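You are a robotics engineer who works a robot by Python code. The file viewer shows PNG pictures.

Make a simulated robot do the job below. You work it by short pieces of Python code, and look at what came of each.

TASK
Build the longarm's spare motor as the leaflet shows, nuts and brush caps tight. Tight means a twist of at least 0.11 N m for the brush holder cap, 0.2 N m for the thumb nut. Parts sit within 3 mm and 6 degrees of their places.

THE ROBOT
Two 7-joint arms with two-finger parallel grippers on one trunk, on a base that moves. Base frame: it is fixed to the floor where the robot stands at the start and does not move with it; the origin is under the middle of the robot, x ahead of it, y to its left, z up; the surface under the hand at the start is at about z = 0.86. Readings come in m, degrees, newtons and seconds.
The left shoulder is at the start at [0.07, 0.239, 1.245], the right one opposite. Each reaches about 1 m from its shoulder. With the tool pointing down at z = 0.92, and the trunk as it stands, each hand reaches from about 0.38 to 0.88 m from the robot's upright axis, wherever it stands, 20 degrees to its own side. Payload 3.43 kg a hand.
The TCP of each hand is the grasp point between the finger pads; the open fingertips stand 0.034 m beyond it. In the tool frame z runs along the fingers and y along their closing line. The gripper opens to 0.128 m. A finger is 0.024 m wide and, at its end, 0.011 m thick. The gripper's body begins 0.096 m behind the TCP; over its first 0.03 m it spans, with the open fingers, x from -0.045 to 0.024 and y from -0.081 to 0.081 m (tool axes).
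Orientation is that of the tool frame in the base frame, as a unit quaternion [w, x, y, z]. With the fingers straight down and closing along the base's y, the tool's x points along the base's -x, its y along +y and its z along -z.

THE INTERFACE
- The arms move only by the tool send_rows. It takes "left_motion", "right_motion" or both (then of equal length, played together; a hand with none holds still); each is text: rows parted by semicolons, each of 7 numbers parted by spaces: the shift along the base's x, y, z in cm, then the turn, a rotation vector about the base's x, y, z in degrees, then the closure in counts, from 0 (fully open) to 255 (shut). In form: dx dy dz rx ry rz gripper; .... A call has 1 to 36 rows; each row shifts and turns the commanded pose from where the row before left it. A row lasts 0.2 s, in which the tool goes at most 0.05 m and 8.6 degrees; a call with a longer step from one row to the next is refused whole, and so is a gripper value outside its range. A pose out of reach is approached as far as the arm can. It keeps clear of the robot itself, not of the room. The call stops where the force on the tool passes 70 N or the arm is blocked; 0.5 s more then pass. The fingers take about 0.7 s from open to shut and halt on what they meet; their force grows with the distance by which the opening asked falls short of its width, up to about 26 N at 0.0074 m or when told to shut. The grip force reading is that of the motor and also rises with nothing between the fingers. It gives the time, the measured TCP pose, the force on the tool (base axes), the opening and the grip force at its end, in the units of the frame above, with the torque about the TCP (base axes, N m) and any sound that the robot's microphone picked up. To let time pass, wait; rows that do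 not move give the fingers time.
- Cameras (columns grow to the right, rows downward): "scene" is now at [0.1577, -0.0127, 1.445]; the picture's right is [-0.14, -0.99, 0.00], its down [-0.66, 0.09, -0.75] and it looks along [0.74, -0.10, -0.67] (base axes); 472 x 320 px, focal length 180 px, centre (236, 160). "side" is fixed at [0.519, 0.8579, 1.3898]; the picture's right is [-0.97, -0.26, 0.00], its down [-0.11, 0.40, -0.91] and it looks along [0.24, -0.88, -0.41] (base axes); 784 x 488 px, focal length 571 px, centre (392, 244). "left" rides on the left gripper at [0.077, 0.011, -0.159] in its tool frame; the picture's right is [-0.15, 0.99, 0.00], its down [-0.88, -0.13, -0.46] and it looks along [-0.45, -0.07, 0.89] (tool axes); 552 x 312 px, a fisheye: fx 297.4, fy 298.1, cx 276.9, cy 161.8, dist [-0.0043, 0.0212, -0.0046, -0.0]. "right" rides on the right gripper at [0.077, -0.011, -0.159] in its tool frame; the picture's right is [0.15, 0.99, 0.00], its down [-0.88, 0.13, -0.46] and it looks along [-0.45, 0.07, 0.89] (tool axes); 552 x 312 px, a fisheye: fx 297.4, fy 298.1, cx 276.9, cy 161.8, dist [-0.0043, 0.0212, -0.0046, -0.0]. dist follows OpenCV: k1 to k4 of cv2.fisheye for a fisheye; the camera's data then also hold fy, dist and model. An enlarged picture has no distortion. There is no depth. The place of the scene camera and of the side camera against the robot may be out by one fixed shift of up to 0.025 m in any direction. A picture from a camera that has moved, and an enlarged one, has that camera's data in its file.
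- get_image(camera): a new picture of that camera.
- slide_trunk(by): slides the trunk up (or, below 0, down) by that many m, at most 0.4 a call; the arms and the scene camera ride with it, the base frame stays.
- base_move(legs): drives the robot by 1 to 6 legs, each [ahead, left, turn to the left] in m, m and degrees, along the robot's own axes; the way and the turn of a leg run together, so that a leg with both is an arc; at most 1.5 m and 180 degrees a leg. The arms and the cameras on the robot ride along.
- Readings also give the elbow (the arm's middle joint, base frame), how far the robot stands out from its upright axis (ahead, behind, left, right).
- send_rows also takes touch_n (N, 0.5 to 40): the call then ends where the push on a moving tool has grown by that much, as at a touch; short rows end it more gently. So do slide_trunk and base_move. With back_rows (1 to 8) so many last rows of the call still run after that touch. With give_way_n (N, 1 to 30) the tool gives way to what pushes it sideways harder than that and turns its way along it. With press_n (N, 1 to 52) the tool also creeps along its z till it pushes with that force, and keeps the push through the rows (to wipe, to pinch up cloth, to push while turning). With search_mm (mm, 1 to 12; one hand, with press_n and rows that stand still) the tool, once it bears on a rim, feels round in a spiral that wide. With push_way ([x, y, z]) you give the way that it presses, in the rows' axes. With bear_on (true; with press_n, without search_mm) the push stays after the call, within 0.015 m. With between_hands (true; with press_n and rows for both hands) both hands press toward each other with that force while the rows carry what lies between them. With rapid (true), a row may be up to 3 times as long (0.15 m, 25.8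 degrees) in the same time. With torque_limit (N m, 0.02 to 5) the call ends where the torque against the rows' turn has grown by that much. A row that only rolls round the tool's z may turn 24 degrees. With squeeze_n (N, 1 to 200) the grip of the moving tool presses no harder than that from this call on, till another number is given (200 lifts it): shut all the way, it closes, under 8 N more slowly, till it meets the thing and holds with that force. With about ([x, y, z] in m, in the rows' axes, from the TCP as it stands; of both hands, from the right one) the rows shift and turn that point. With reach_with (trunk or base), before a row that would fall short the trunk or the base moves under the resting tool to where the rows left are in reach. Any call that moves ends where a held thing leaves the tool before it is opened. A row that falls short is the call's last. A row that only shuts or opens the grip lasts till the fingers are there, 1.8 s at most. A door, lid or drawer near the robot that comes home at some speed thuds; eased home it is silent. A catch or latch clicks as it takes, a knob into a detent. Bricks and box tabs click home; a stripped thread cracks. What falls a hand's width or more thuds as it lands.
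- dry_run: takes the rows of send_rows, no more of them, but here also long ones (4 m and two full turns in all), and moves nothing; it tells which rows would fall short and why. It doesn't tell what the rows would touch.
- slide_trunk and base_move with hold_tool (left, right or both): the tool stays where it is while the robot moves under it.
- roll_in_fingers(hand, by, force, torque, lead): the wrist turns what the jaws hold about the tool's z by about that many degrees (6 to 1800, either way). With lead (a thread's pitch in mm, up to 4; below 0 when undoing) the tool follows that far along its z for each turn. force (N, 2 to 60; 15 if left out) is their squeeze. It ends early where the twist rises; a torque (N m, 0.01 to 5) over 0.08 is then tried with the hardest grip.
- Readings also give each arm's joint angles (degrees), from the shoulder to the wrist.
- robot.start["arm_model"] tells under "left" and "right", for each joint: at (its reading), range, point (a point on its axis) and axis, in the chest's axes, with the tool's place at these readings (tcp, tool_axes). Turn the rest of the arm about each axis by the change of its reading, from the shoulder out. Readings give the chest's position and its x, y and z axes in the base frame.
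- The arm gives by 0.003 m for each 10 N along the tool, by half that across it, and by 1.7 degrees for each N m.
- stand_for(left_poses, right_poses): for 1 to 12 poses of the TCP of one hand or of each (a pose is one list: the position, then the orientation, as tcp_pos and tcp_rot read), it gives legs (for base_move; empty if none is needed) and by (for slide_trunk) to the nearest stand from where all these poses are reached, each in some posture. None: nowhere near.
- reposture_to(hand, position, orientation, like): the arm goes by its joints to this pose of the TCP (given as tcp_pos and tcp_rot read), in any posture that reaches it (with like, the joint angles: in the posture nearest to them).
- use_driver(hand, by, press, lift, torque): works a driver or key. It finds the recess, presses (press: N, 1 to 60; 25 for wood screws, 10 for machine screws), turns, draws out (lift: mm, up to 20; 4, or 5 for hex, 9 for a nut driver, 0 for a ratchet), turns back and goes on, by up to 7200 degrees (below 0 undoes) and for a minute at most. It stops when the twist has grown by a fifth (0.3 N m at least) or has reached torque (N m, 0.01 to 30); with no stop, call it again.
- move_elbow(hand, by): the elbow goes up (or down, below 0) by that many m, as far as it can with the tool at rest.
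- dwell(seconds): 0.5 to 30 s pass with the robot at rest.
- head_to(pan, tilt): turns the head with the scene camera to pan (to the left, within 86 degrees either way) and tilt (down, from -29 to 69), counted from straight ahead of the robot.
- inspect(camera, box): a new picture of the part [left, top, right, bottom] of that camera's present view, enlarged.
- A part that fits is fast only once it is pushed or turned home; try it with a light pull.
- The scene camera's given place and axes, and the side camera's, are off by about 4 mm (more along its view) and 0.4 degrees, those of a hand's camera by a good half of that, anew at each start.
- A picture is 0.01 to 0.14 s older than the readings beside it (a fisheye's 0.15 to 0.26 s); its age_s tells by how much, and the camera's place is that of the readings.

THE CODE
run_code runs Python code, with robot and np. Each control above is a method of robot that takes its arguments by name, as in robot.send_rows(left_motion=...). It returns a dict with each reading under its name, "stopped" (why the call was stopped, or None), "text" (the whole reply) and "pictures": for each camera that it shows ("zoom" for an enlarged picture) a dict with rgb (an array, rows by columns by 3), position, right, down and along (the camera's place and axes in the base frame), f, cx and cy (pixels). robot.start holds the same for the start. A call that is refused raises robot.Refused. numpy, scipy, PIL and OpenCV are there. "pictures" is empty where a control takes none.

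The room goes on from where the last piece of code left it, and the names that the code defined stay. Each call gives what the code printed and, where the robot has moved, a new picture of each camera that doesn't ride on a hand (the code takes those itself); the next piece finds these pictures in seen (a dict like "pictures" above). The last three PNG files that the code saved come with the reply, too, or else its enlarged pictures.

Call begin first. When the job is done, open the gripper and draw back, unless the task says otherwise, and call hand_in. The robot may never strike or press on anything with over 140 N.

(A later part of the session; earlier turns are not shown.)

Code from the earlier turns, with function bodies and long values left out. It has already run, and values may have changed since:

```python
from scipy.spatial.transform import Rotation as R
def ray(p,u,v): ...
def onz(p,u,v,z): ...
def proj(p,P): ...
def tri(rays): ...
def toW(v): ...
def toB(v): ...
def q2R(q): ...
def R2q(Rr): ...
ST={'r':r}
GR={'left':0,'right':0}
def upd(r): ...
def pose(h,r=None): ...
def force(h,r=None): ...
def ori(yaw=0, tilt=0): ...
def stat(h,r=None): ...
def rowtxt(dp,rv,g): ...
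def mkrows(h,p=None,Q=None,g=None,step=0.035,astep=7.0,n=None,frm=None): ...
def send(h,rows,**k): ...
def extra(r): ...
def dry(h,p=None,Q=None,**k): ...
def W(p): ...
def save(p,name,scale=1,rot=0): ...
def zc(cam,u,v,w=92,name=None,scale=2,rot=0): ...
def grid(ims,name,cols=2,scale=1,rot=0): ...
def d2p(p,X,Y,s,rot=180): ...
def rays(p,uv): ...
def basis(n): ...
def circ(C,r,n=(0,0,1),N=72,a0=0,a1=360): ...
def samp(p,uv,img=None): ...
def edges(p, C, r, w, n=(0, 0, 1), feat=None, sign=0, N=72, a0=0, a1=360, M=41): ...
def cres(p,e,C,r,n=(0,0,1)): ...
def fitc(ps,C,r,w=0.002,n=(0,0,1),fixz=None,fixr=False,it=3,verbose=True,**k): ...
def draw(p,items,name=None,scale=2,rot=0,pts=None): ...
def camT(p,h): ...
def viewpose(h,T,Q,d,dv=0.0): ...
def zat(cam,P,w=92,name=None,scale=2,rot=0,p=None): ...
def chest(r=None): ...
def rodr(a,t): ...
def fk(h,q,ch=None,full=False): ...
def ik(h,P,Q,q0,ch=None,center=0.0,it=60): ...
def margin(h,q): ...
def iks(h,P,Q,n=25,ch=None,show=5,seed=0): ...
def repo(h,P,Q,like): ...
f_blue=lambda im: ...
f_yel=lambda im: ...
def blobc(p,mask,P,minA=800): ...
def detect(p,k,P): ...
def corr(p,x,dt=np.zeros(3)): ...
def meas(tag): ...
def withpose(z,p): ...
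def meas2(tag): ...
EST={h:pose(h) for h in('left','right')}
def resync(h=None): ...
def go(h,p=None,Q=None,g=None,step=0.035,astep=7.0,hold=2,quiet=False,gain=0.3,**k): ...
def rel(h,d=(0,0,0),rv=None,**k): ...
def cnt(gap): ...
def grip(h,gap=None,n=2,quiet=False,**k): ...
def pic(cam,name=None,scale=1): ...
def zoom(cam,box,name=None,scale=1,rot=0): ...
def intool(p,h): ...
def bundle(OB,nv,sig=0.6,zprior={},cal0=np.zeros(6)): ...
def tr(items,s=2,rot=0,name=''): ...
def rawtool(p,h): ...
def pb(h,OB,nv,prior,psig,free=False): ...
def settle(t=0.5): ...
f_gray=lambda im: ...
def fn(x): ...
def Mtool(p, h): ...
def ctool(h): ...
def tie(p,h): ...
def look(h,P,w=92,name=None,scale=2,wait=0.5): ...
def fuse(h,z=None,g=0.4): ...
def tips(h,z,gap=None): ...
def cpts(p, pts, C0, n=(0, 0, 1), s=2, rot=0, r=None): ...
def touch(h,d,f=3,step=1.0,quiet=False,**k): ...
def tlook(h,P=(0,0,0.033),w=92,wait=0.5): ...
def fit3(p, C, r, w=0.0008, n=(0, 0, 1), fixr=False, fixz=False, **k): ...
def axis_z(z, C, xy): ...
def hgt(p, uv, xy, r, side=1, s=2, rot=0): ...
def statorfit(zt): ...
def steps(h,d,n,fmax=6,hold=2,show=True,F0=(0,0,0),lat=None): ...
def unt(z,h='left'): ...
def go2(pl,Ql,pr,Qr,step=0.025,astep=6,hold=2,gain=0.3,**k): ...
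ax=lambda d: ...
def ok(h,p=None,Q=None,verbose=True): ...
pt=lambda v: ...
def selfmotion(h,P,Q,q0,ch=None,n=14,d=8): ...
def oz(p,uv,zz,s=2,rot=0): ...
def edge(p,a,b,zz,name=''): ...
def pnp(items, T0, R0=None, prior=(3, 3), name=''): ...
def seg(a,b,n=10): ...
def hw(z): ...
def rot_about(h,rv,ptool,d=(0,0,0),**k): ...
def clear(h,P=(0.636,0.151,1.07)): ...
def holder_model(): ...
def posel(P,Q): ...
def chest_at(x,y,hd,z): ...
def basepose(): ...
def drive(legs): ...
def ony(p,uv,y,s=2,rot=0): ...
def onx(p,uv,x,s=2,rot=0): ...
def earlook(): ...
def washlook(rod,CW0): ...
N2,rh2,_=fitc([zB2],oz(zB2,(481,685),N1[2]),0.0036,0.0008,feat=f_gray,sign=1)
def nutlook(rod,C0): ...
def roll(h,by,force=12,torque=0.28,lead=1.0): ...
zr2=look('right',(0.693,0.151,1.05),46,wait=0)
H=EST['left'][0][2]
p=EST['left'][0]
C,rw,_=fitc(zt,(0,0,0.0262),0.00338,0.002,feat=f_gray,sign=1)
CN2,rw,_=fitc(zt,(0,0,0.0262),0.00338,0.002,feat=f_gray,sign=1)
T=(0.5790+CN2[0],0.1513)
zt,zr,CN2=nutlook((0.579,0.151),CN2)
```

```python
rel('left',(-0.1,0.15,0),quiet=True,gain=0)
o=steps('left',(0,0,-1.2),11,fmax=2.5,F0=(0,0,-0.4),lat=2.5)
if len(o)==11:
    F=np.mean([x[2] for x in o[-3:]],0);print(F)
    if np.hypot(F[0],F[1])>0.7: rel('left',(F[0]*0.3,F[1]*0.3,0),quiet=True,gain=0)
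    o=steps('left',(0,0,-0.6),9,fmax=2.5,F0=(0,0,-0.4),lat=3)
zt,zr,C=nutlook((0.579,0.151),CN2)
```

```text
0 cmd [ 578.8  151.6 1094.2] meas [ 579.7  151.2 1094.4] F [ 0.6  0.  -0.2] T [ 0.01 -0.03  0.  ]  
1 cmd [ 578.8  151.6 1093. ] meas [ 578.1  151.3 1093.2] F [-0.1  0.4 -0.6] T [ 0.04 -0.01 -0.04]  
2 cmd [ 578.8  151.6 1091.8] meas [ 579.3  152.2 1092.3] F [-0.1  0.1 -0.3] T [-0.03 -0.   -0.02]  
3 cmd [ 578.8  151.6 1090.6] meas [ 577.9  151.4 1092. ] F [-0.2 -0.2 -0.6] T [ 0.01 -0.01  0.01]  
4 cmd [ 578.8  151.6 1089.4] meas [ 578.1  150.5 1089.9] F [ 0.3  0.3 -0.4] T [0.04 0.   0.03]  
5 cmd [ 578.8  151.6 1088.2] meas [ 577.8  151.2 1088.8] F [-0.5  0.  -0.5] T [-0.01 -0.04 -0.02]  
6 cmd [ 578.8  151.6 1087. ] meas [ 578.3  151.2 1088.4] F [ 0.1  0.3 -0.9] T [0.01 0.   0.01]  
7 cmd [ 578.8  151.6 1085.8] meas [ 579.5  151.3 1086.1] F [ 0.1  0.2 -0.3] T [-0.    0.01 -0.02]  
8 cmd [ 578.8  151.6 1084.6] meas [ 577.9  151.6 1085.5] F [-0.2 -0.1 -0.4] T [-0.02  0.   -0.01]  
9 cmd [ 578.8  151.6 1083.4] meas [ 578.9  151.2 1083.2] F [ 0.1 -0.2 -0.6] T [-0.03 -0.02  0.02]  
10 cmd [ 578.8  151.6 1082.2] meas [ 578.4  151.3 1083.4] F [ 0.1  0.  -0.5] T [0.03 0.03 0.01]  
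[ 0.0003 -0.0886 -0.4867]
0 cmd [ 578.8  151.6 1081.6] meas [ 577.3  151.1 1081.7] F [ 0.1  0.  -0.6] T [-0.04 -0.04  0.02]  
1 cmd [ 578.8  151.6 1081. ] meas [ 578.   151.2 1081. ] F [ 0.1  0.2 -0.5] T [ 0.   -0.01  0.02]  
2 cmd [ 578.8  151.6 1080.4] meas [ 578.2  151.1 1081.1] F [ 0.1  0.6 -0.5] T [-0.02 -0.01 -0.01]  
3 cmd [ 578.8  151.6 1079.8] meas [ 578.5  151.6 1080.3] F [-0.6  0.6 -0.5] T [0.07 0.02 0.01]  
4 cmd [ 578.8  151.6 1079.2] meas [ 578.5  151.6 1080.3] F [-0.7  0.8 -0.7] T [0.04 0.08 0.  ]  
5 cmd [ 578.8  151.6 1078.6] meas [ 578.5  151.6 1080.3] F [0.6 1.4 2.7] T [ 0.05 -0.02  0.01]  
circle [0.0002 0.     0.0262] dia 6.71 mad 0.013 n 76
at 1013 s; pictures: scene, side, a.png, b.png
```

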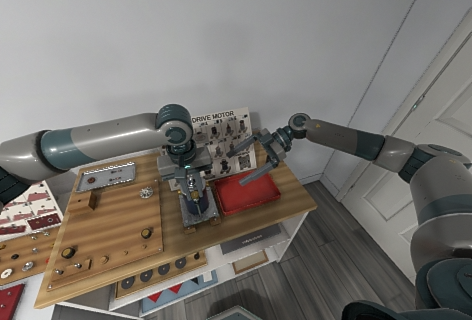

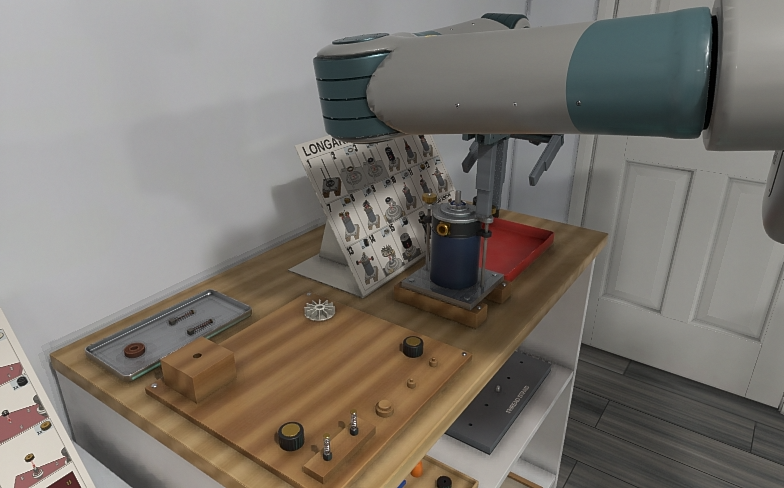

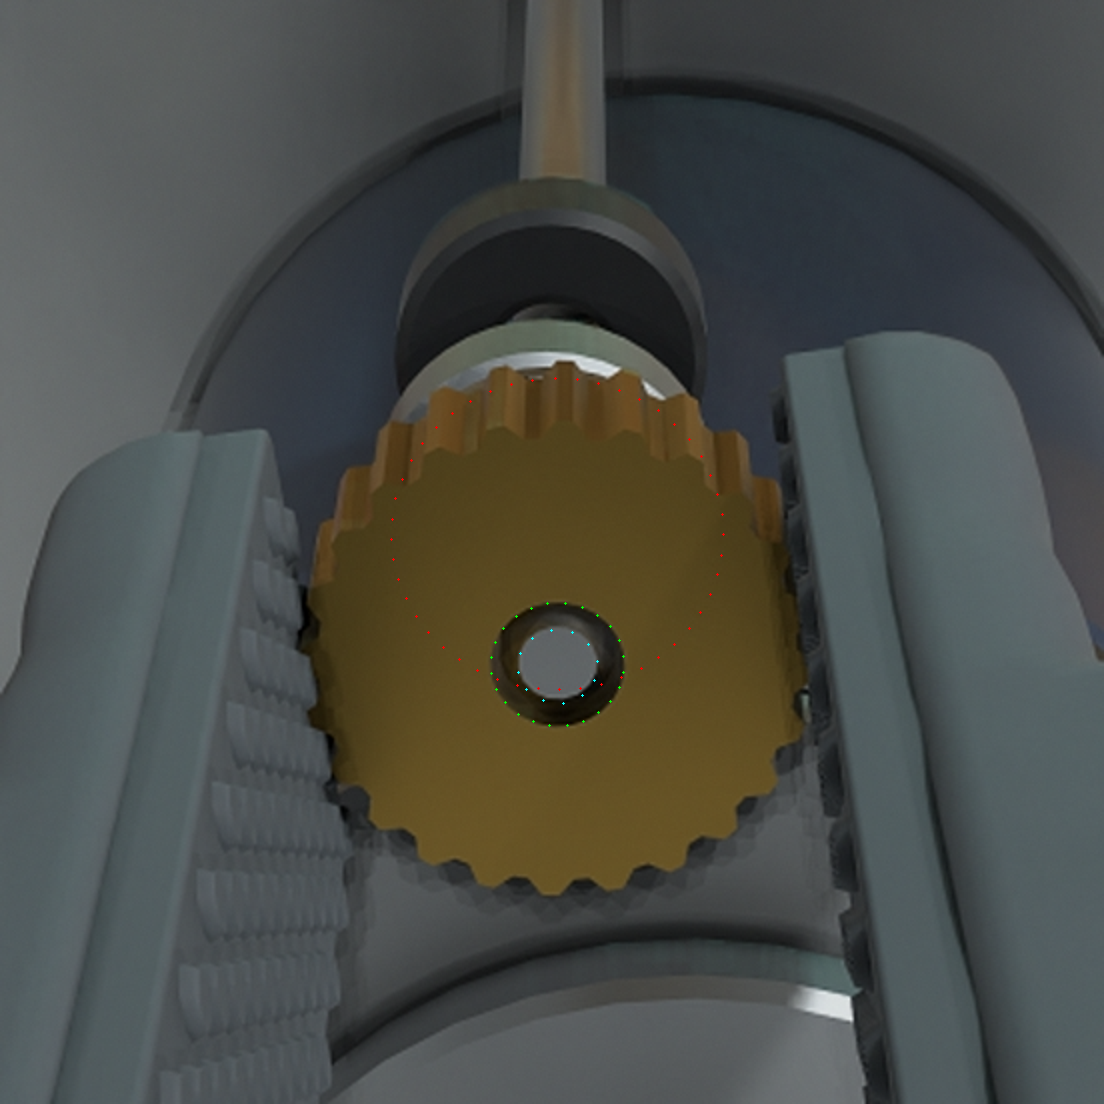

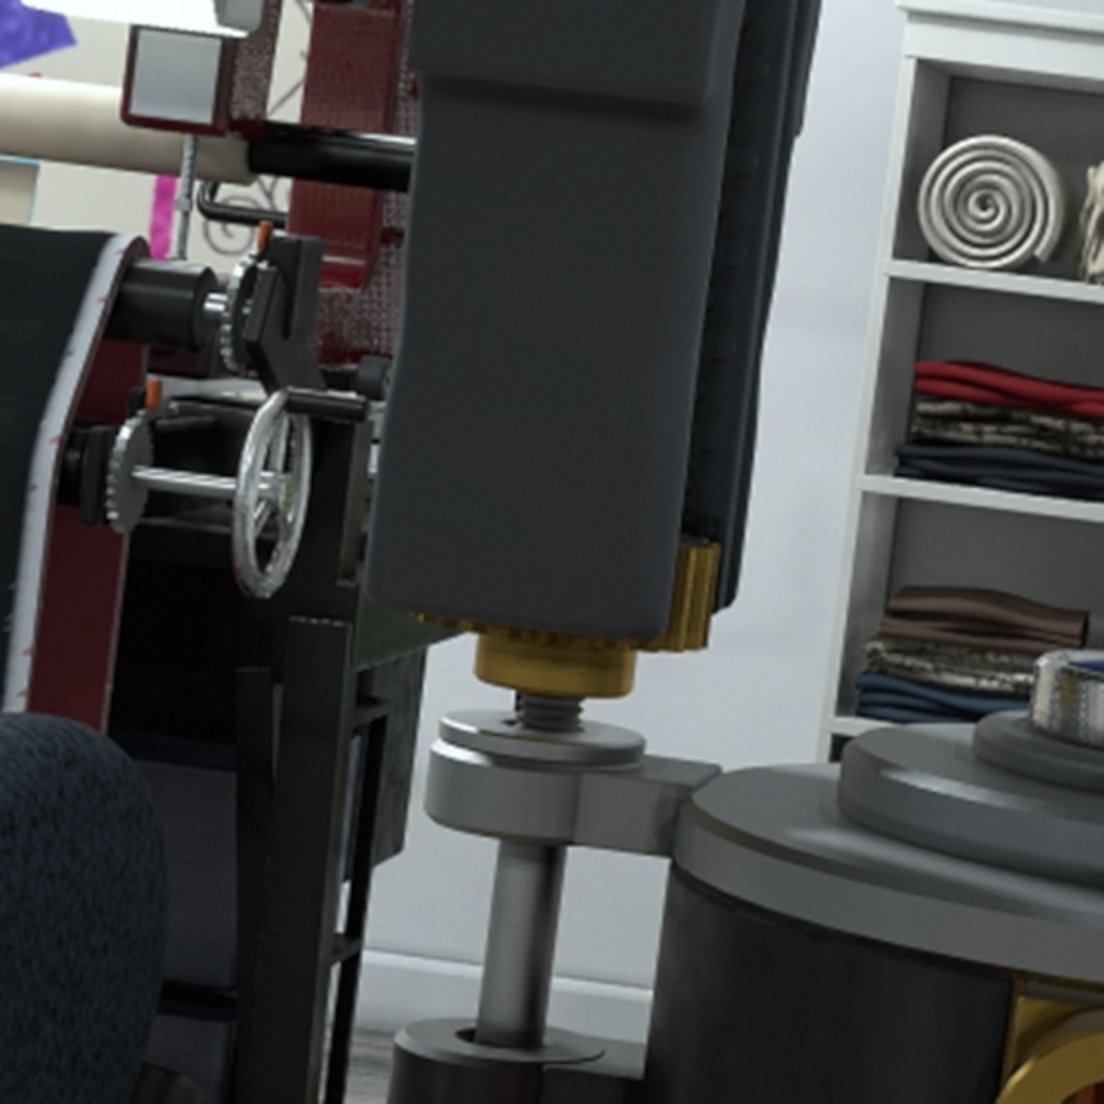

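```python
rel('left',(-0.1,0.2,0.3),quiet=True,gain=0)
r=roll('left',1224,force=12,torque=0.28,lead=1.0)
zr=look('right',(0.579,0.151,1.04),46);save(zr,'b.png',2,180)
zr2=look('right',(0.636,0.151,1.04),140,wait=0);save(zr2,'a.png',2,180)
```

```text
['fingers rolled: 1140.0', 'strokes: 7'] None [81.0, 12.5, -83.6, 106.8, 82.9, -96.4, -146.9]
left p=[0.579  0.1505 1.0759] z=[-0.005 -0.002 -1.   ] y=[-0.87  -0.493  0.006] F=[ 0.  -0.3 -0.2] T=[ 0.01 -0.02  0.01] gap=0.0384 gf=0.1 stop=None
at 1073 s; pictures: scene, side, b.png, a.png
```

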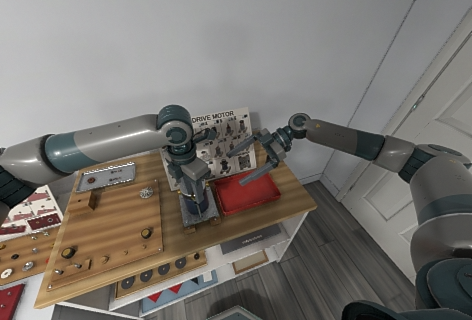

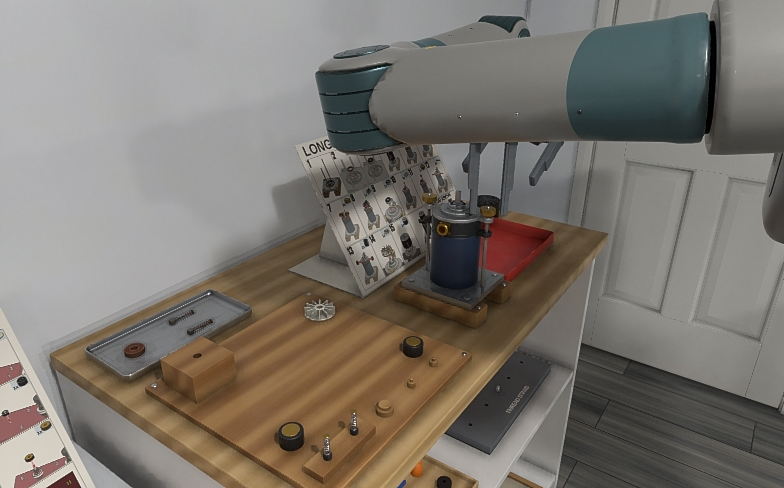

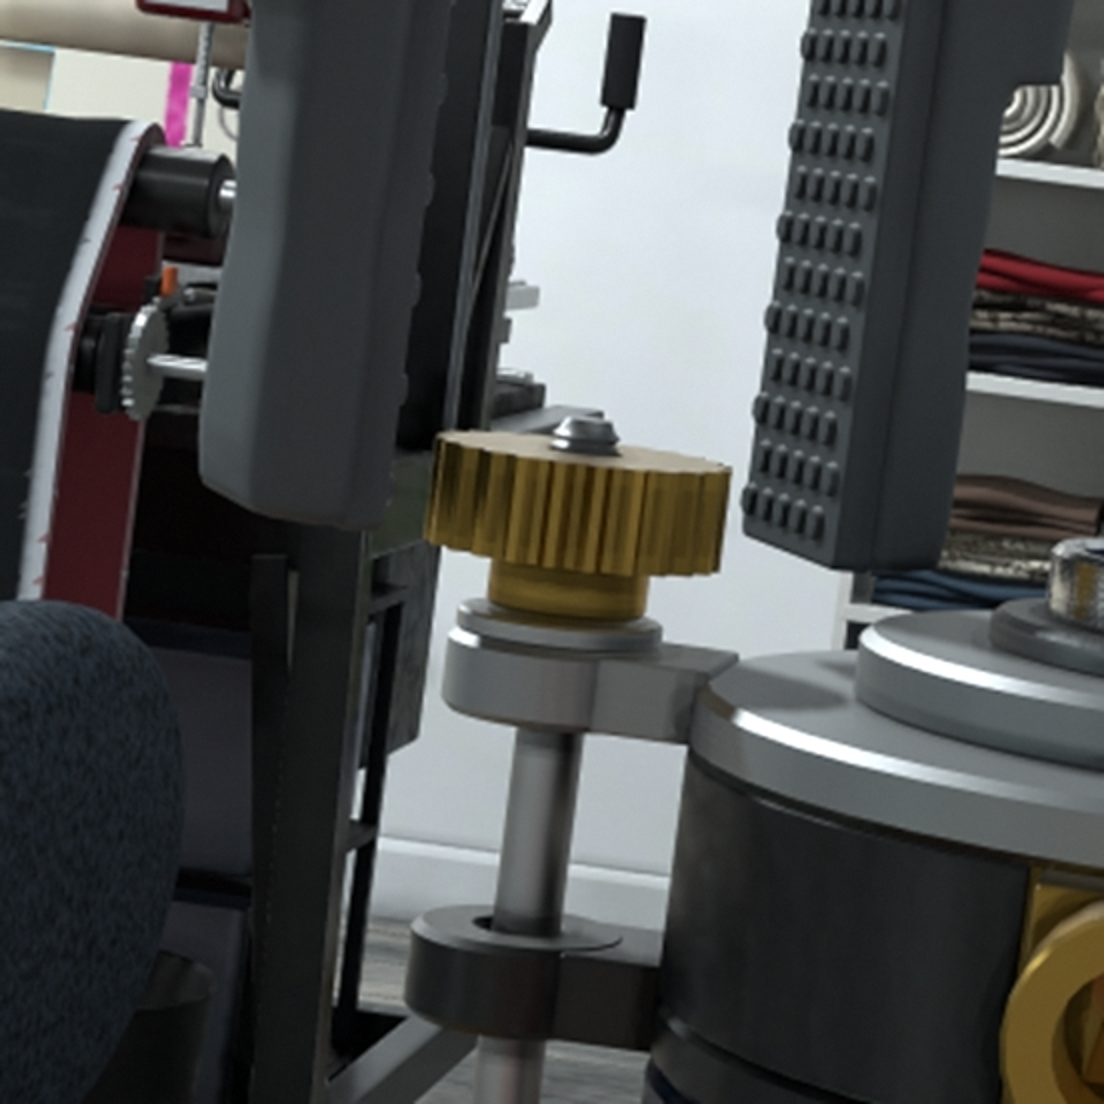

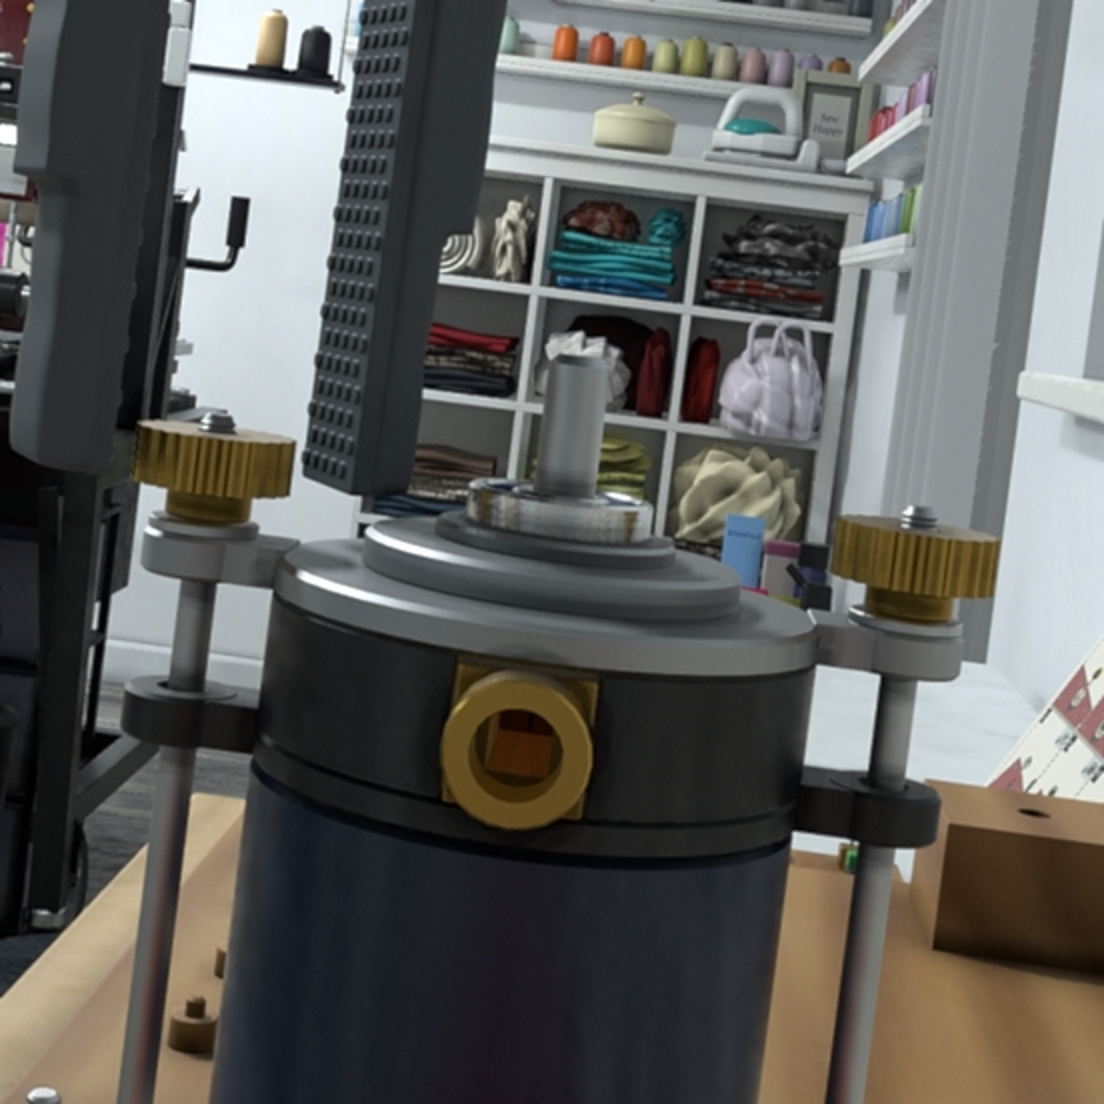

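```python
zt=tlook('left',(0,0,0.028),80,wait=0);C,rw,_=fitc(zt,(0,0,0.0262),0.0128,0.001,verbose=True)
r=roll('left',330,force=12,torque=0.28,lead=1.0)
zr=look('right',(0.579,0.151,1.04),46);save(zr,'b.png',2,180)
zr2=look('right',(0.636,0.151,1.04),140,wait=0);save(zr2,'a.png',2,180)
```

```text
circle [ 0.0007 -0.0006  0.0262] dia 25.08 mad 0.106 n 66
['fingers rolled: 330.0', 'strokes: 3'] None [79.3, 12.0, -81.7, 106.5, 81.8, -98.8, -116.8]
left p=[0.579  0.1499 1.0775] z=[-0.006  0.003 -1.   ] y=[-0.501 -0.866  0.001] F=[ 0.3  0.4 -0. ] T=[0.03 0.   0.02] gap=0.0393 gf=0.3 stop=None
at 1100 s; pictures: scene, side, b.png, a.png
```

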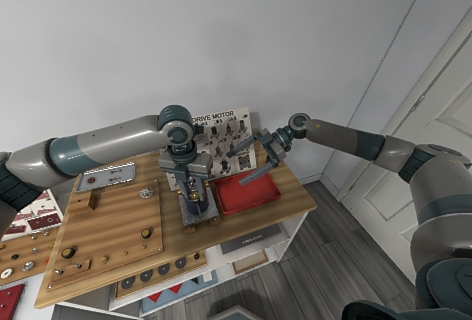

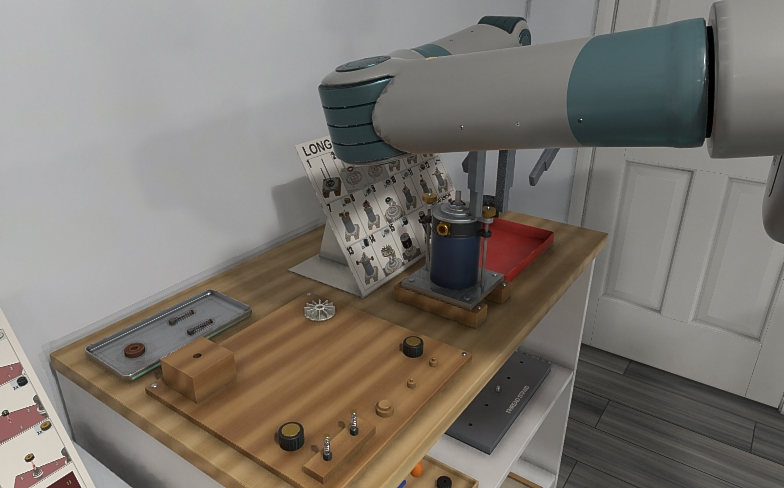

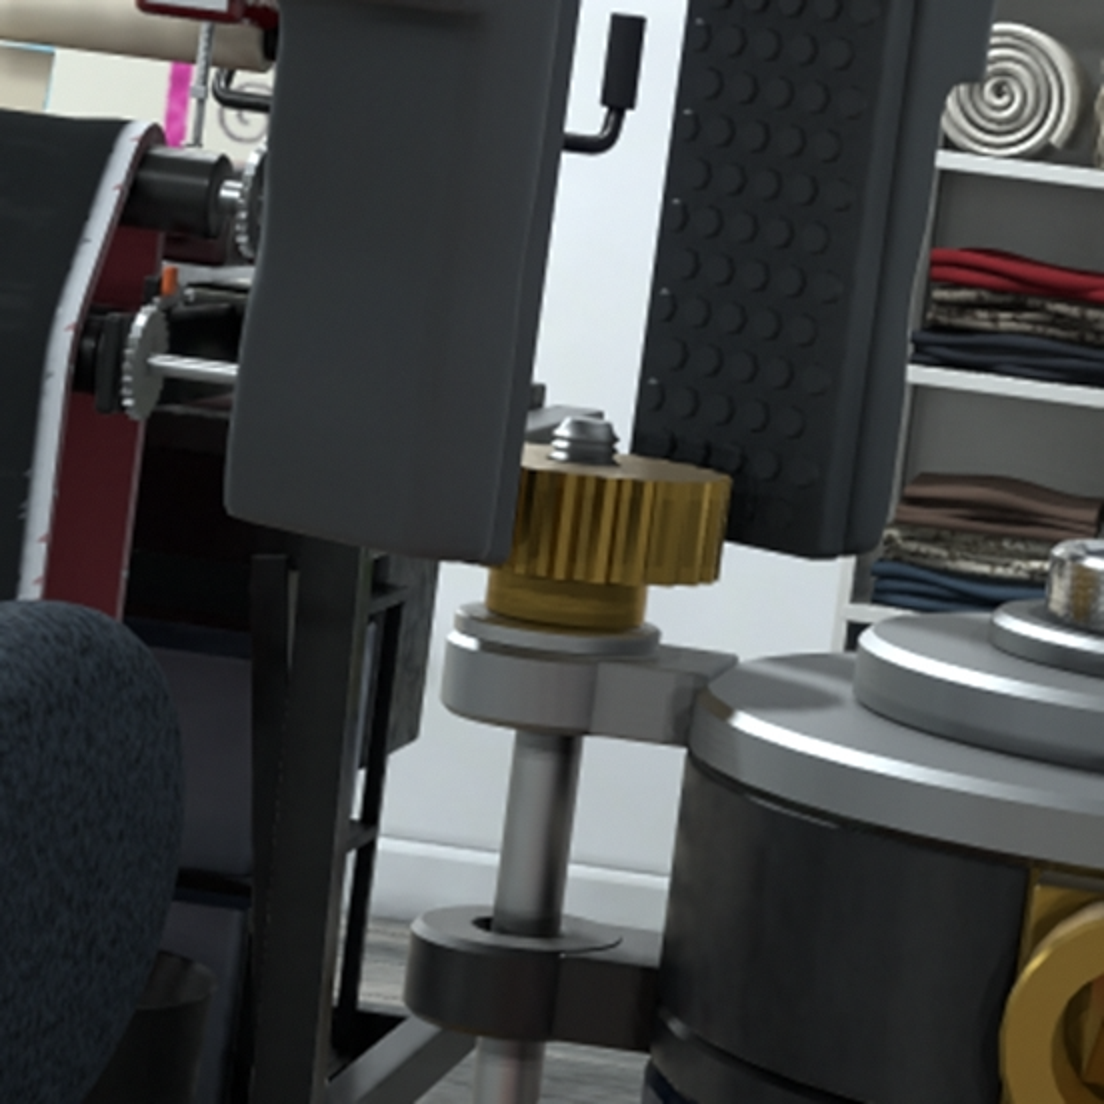

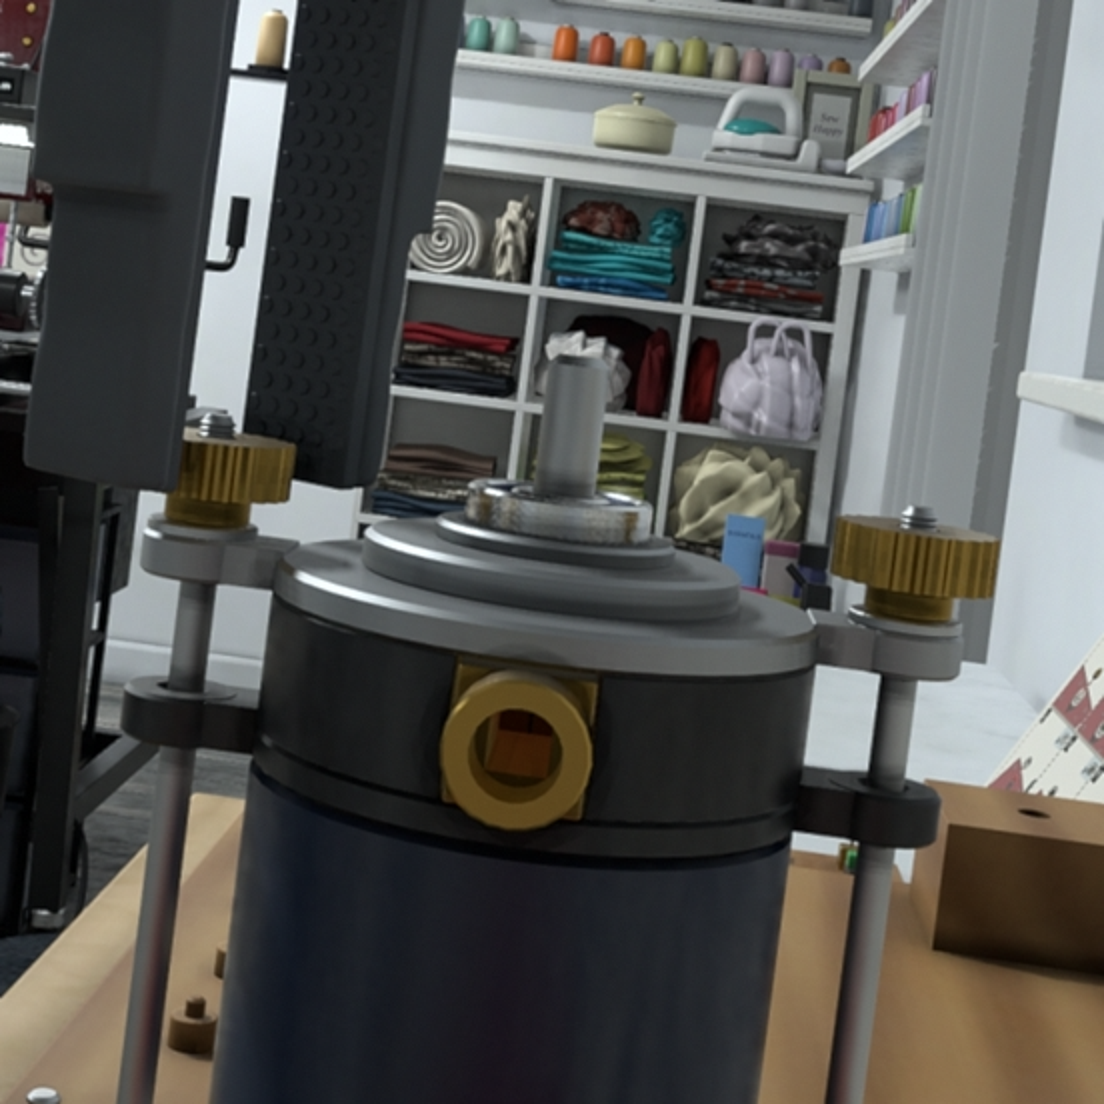

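```python
def tz(h,n=3):
    v=[]
    for i in range(n):
        r=send(h,[rowtxt([0,0,0],[0,0,0],GR[h])]);v.append(toW(r[h+'_torque'])@EST[h][1].apply([0,0,1]))
    return np.mean(v)
def spin(h,deg,step=20,adv=0.0,hold=2,**k):
    p,Q=EST[h];z=Q.apply([0,0,1]);n=int(np.ceil(abs(deg)/step))
    rows=[rowtxt(z*adv*1e-3/n,z*deg/n,GR[h])]*n+[rowtxt([0,0,0],[0,0,0],GR[h])]*hold
    r=send(h,rows,**k)
    if r['stopped']:
        Qm=pose(h)[1];a=(Qm*Q.inv()).as_rotvec(degrees=True)@z
        EST[h]=(p+z*adv*1e-3*a/deg,R.from_rotvec(z*a,degrees=True)*Q)
    else: EST[h]=(p+z*adv*1e-3,R.from_rotvec(z*deg,degrees=True)*Q)
    return r
def twist(h,n,step=15,tmax=0.27,lead=1.0):
    tot=0
    for i in range(n):
        r=spin(h,step,adv=lead*step/360);tot+=step
        snd=' '.join(l for l in r['text'].split('\n') if 'sound' in l or 'heard' in l)
        t=-tz(h);print(tot,'twist %.3f'%t,'F',force(h).round(1),'gap',ST['r'][h+'_finger_gap'],'j7',ST['r'][h+'_joint angles'][6],r['stopped'] or '',snd)
        if t>=tmax or r['stopped']: break
    return t
r=spin('left',-150);stat('left')
go('left',(0.579,0.151,1.0752),ori(0) if False else EST['left'][1],quiet=True,gain=0)
zt=tlook('left',(0,0,0.028),80);C,rw,_=fitc(zt,(0,0,0.0268),0.0128,0.0015);draw(zt,[circ(C,rw),*tips('left',zt)],'a.png');print(EST['left'][1].as_matrix().round(3))
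```

```text
left p=[0.5794 0.1521 1.0749] z=[-0.009  0.01  -1.   ] y=[ 0.866  0.5   -0.003] F=[-0.5 -0.  -0.1] T=[ 0.03  0.01 -0.01] gap=0.0393 gf=0.0 stop=None
left p=[0.5791 0.1521 1.0724] z=[-0.006  0.007 -1.   ] y=[ 0.868  0.497 -0.002] F=[ 0.2 -0.   0.3] T=[0.   0.   0.05] gap=0.0393 gf=0.0 stop=None
     err [ 0.1  1.1 -2.8] [ 0.23  0.02 -0.13]
circle [-0.0003 -0.0003  0.0268] dia 27.15 mad 0.261 n 58
[[-0.499  0.866 -0.006]
 [ 0.866  0.499  0.003]
 [ 0.005 -0.004 -1.   ]]
at 1104 s; pictures: scene, side, a.png
```

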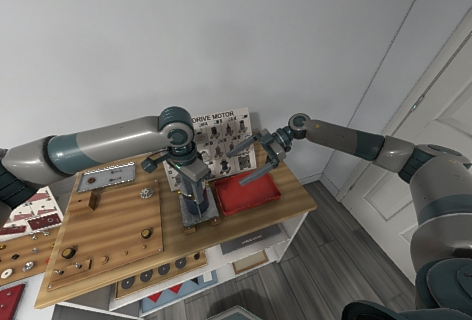

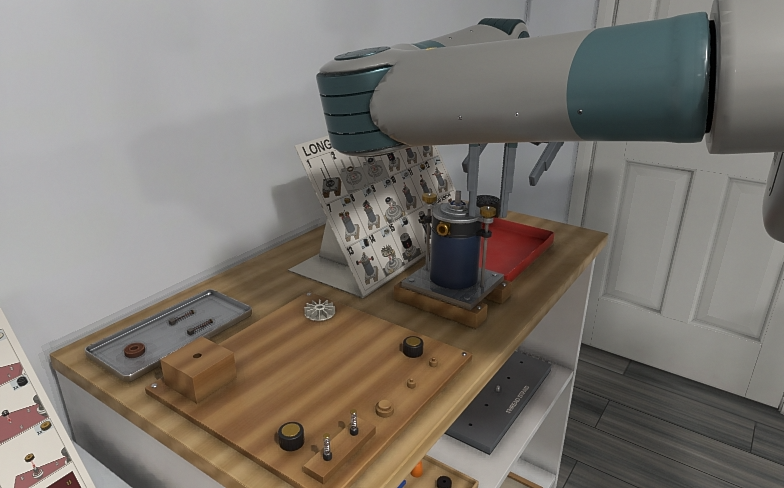

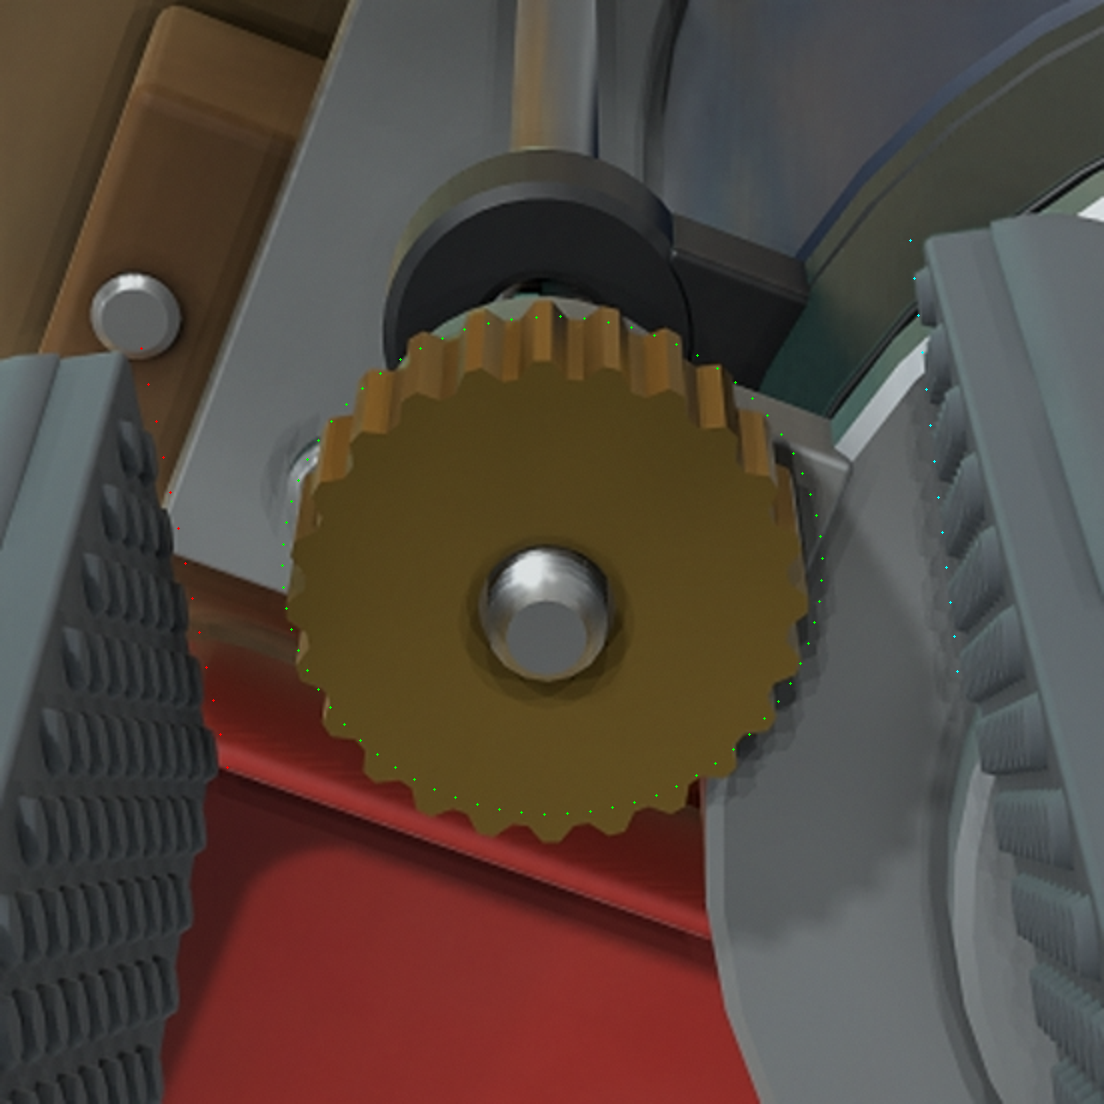

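```python
c=oz(zt,(547,603),0.025);print(c)
d=EST['left'][1].apply([c[0],c[1],0])*1e3
EST['left']=(np.array([0.579,0.1515,1.0735]),EST['left'][1])
rel('left',(d[0],d[1],1.2),quiet=True,gain=0)
zt=tlook('left',(0,0,0.028),80);draw(zt,[circ((0,0,0.0262),0.0131),*tips('left',zt)],'a.png')
grip('left',None,n=6,squeeze_n=200)
print('zero',tz('left'))
t=twist('left',10,step=15)
zr=look('right',(0.579,0.151,1.04),46);save(zr,'b.png',2,180)
```

```text
[-0.0011 -0.0007  0.025 ]
  >> left joints allow a turn about the tool's z of: [200.0, -140.0]
left p=[0.5804 0.1508 1.0752] z=[-0.007  0.009 -1.   ] y=[ 0.868  0.497 -0.002] F=[ 0.3 -1.4 -0. ] T=[-0.04 -0.01 -0.02] gap=0.0248 gf=26.0 stop=None
zero 0.026926291748976858
15 twist 0.077 F [-1.   3.9  0.3] gap 0.0244 j7 18.5  
30 twist 0.060 F [-1.1  2.1  0.3] gap 0.0244 j7 3.4  
45 twist 0.130 F [2.4 0.8 0.2] gap 0.0244 j7 -11.2  
60 twist 0.104 F [2.9 1.1 0.3] gap 0.0244 j7 -26.2  
75 twist 0.097 F [ 2.5  1.5 -0.4] gap 0.0244 j7 -41.0  
90 twist 0.120 F [2.1 1.7 0.1] gap 0.0246 j7 -56.1  
105 twist 0.093 F [ 1.  -2.2  0.2] gap 0.0246 j7 -70.9  
120 twist 0.080 F [-0.  -1.9 -0.2] gap 0.0246 j7 -85.8  
135 twist 0.127 F [ 0.4 -1.5  0.2] gap 0.0244 j7 -101.0  
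150 twist 0.130 F [-1.6 -1.3  0.2] gap 0.0244 j7 -116.2
at 1125 s; pictures: scene, side, a.png, b.png
```

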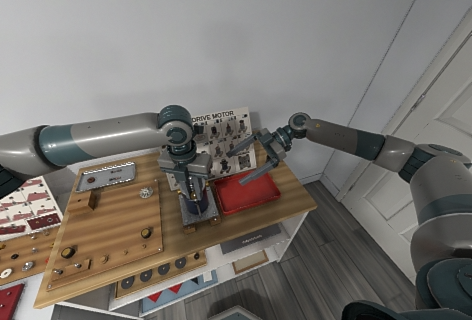

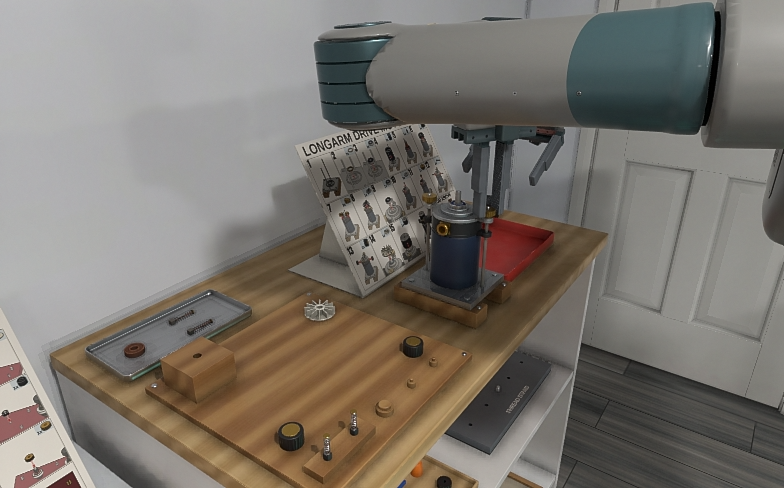

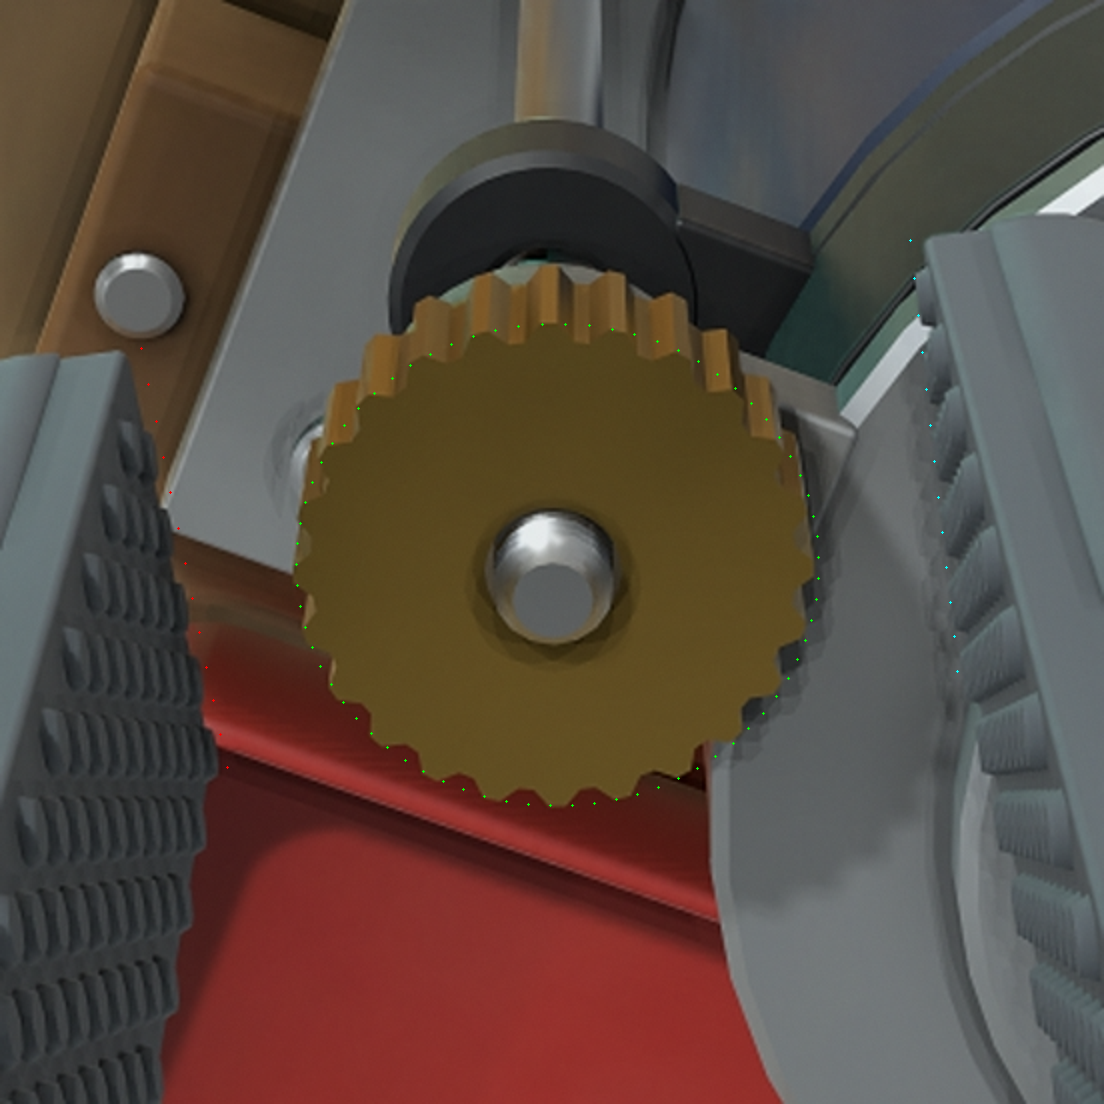

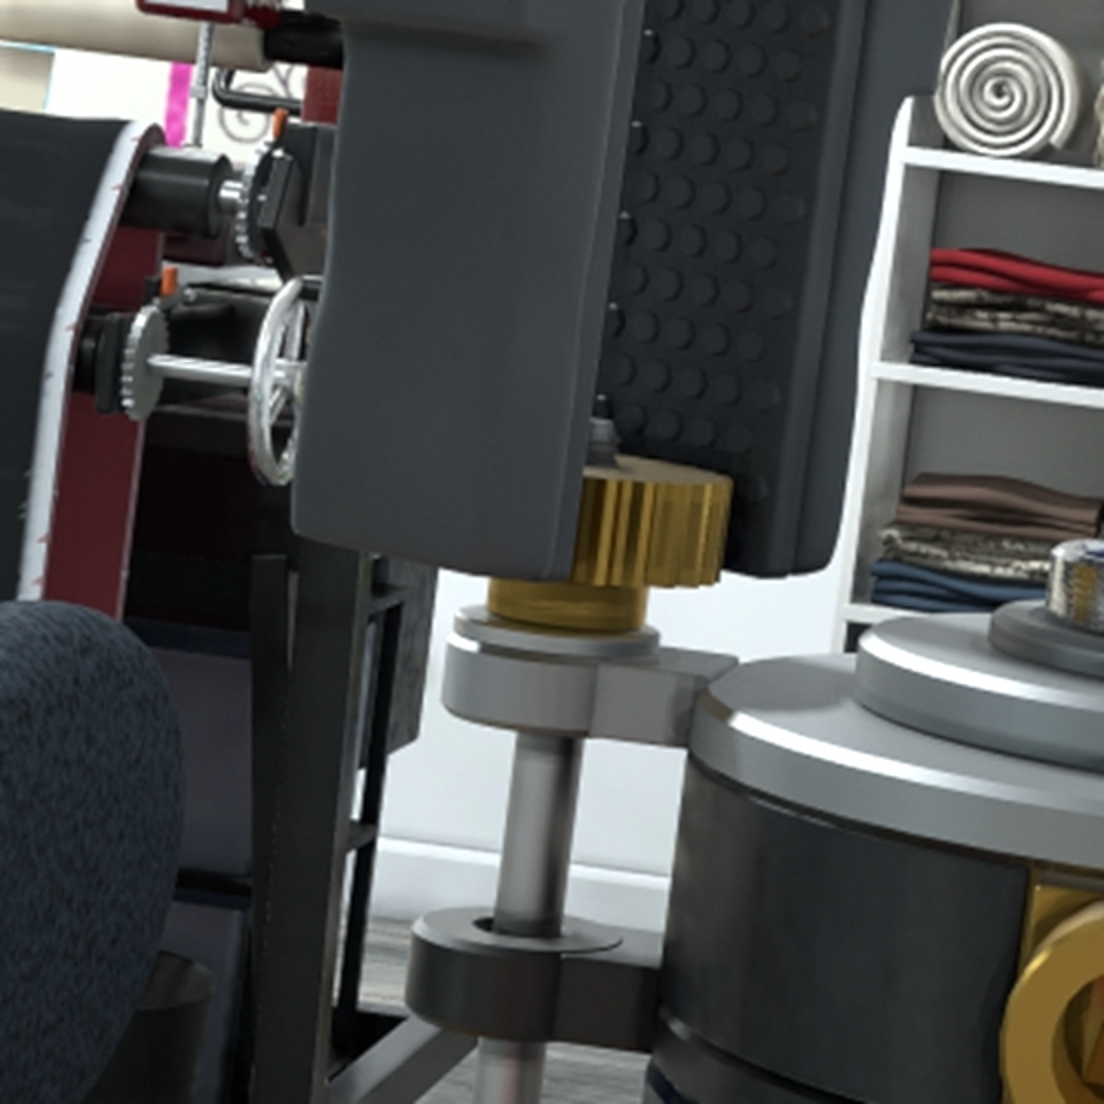

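```python
def tonut(xy,yaw):
    if ST['r']['left_finger_gap']<0.03: grip('left',0.038,n=5,quiet=True)
    rel('left',(0,0,45),step=0.012,quiet=True)
    p=EST['left'][0];cur=np.degrees(np.arctan2(-EST['left'][1].as_matrix()[0,1],EST['left'][1].as_matrix()[1,1]))
    if cur>100: cur-=360
    spin('left',-(yaw-cur),step=22)
    P=(*xy,p[2]);assert ok('left',P,ori(yaw));go('left',P,ori(yaw),step=0.02,quiet=True)
    go('left',(*xy,1.092),ori(yaw),step=0.01,quiet=True)
    go('left',(*xy,1.0745),ori(yaw),step=0.005,quiet=True);stat('left')
    zt=tlook('left',(0,0,0.028),80)
    C,rw,_=fitc(zt,(0,0,0.0222),0.0021,0.0015,feat=f_gray,sign=0)
    draw(zt,[circ((0,0,0.0262),0.0131),circ(C,rw,N=16),*tips('left',zt)],'a.png');print(ST['r']['left_joint angles'])
    return zt,C
zt,C=tonut((0.6931,0.1512),0)
```

```text
left p=[0.6935 0.1532 1.0734] z=[-0.003  0.004 -1.   ] y=[0.003 1.    0.004] F=[-0.   0.1 -0.2] T=[ 0.01 -0.03 -0.01] gap=0.0389 gf=0.1 stop=None
circle [ 0.0006 -0.0009  0.0222] dia 5.19 mad 0.069 n 69
[84.8, 9.9, -87.5, 84.8, 84.4, -91.2, 74.8]
at 1135 s; pictures: scene, side, a.png
```

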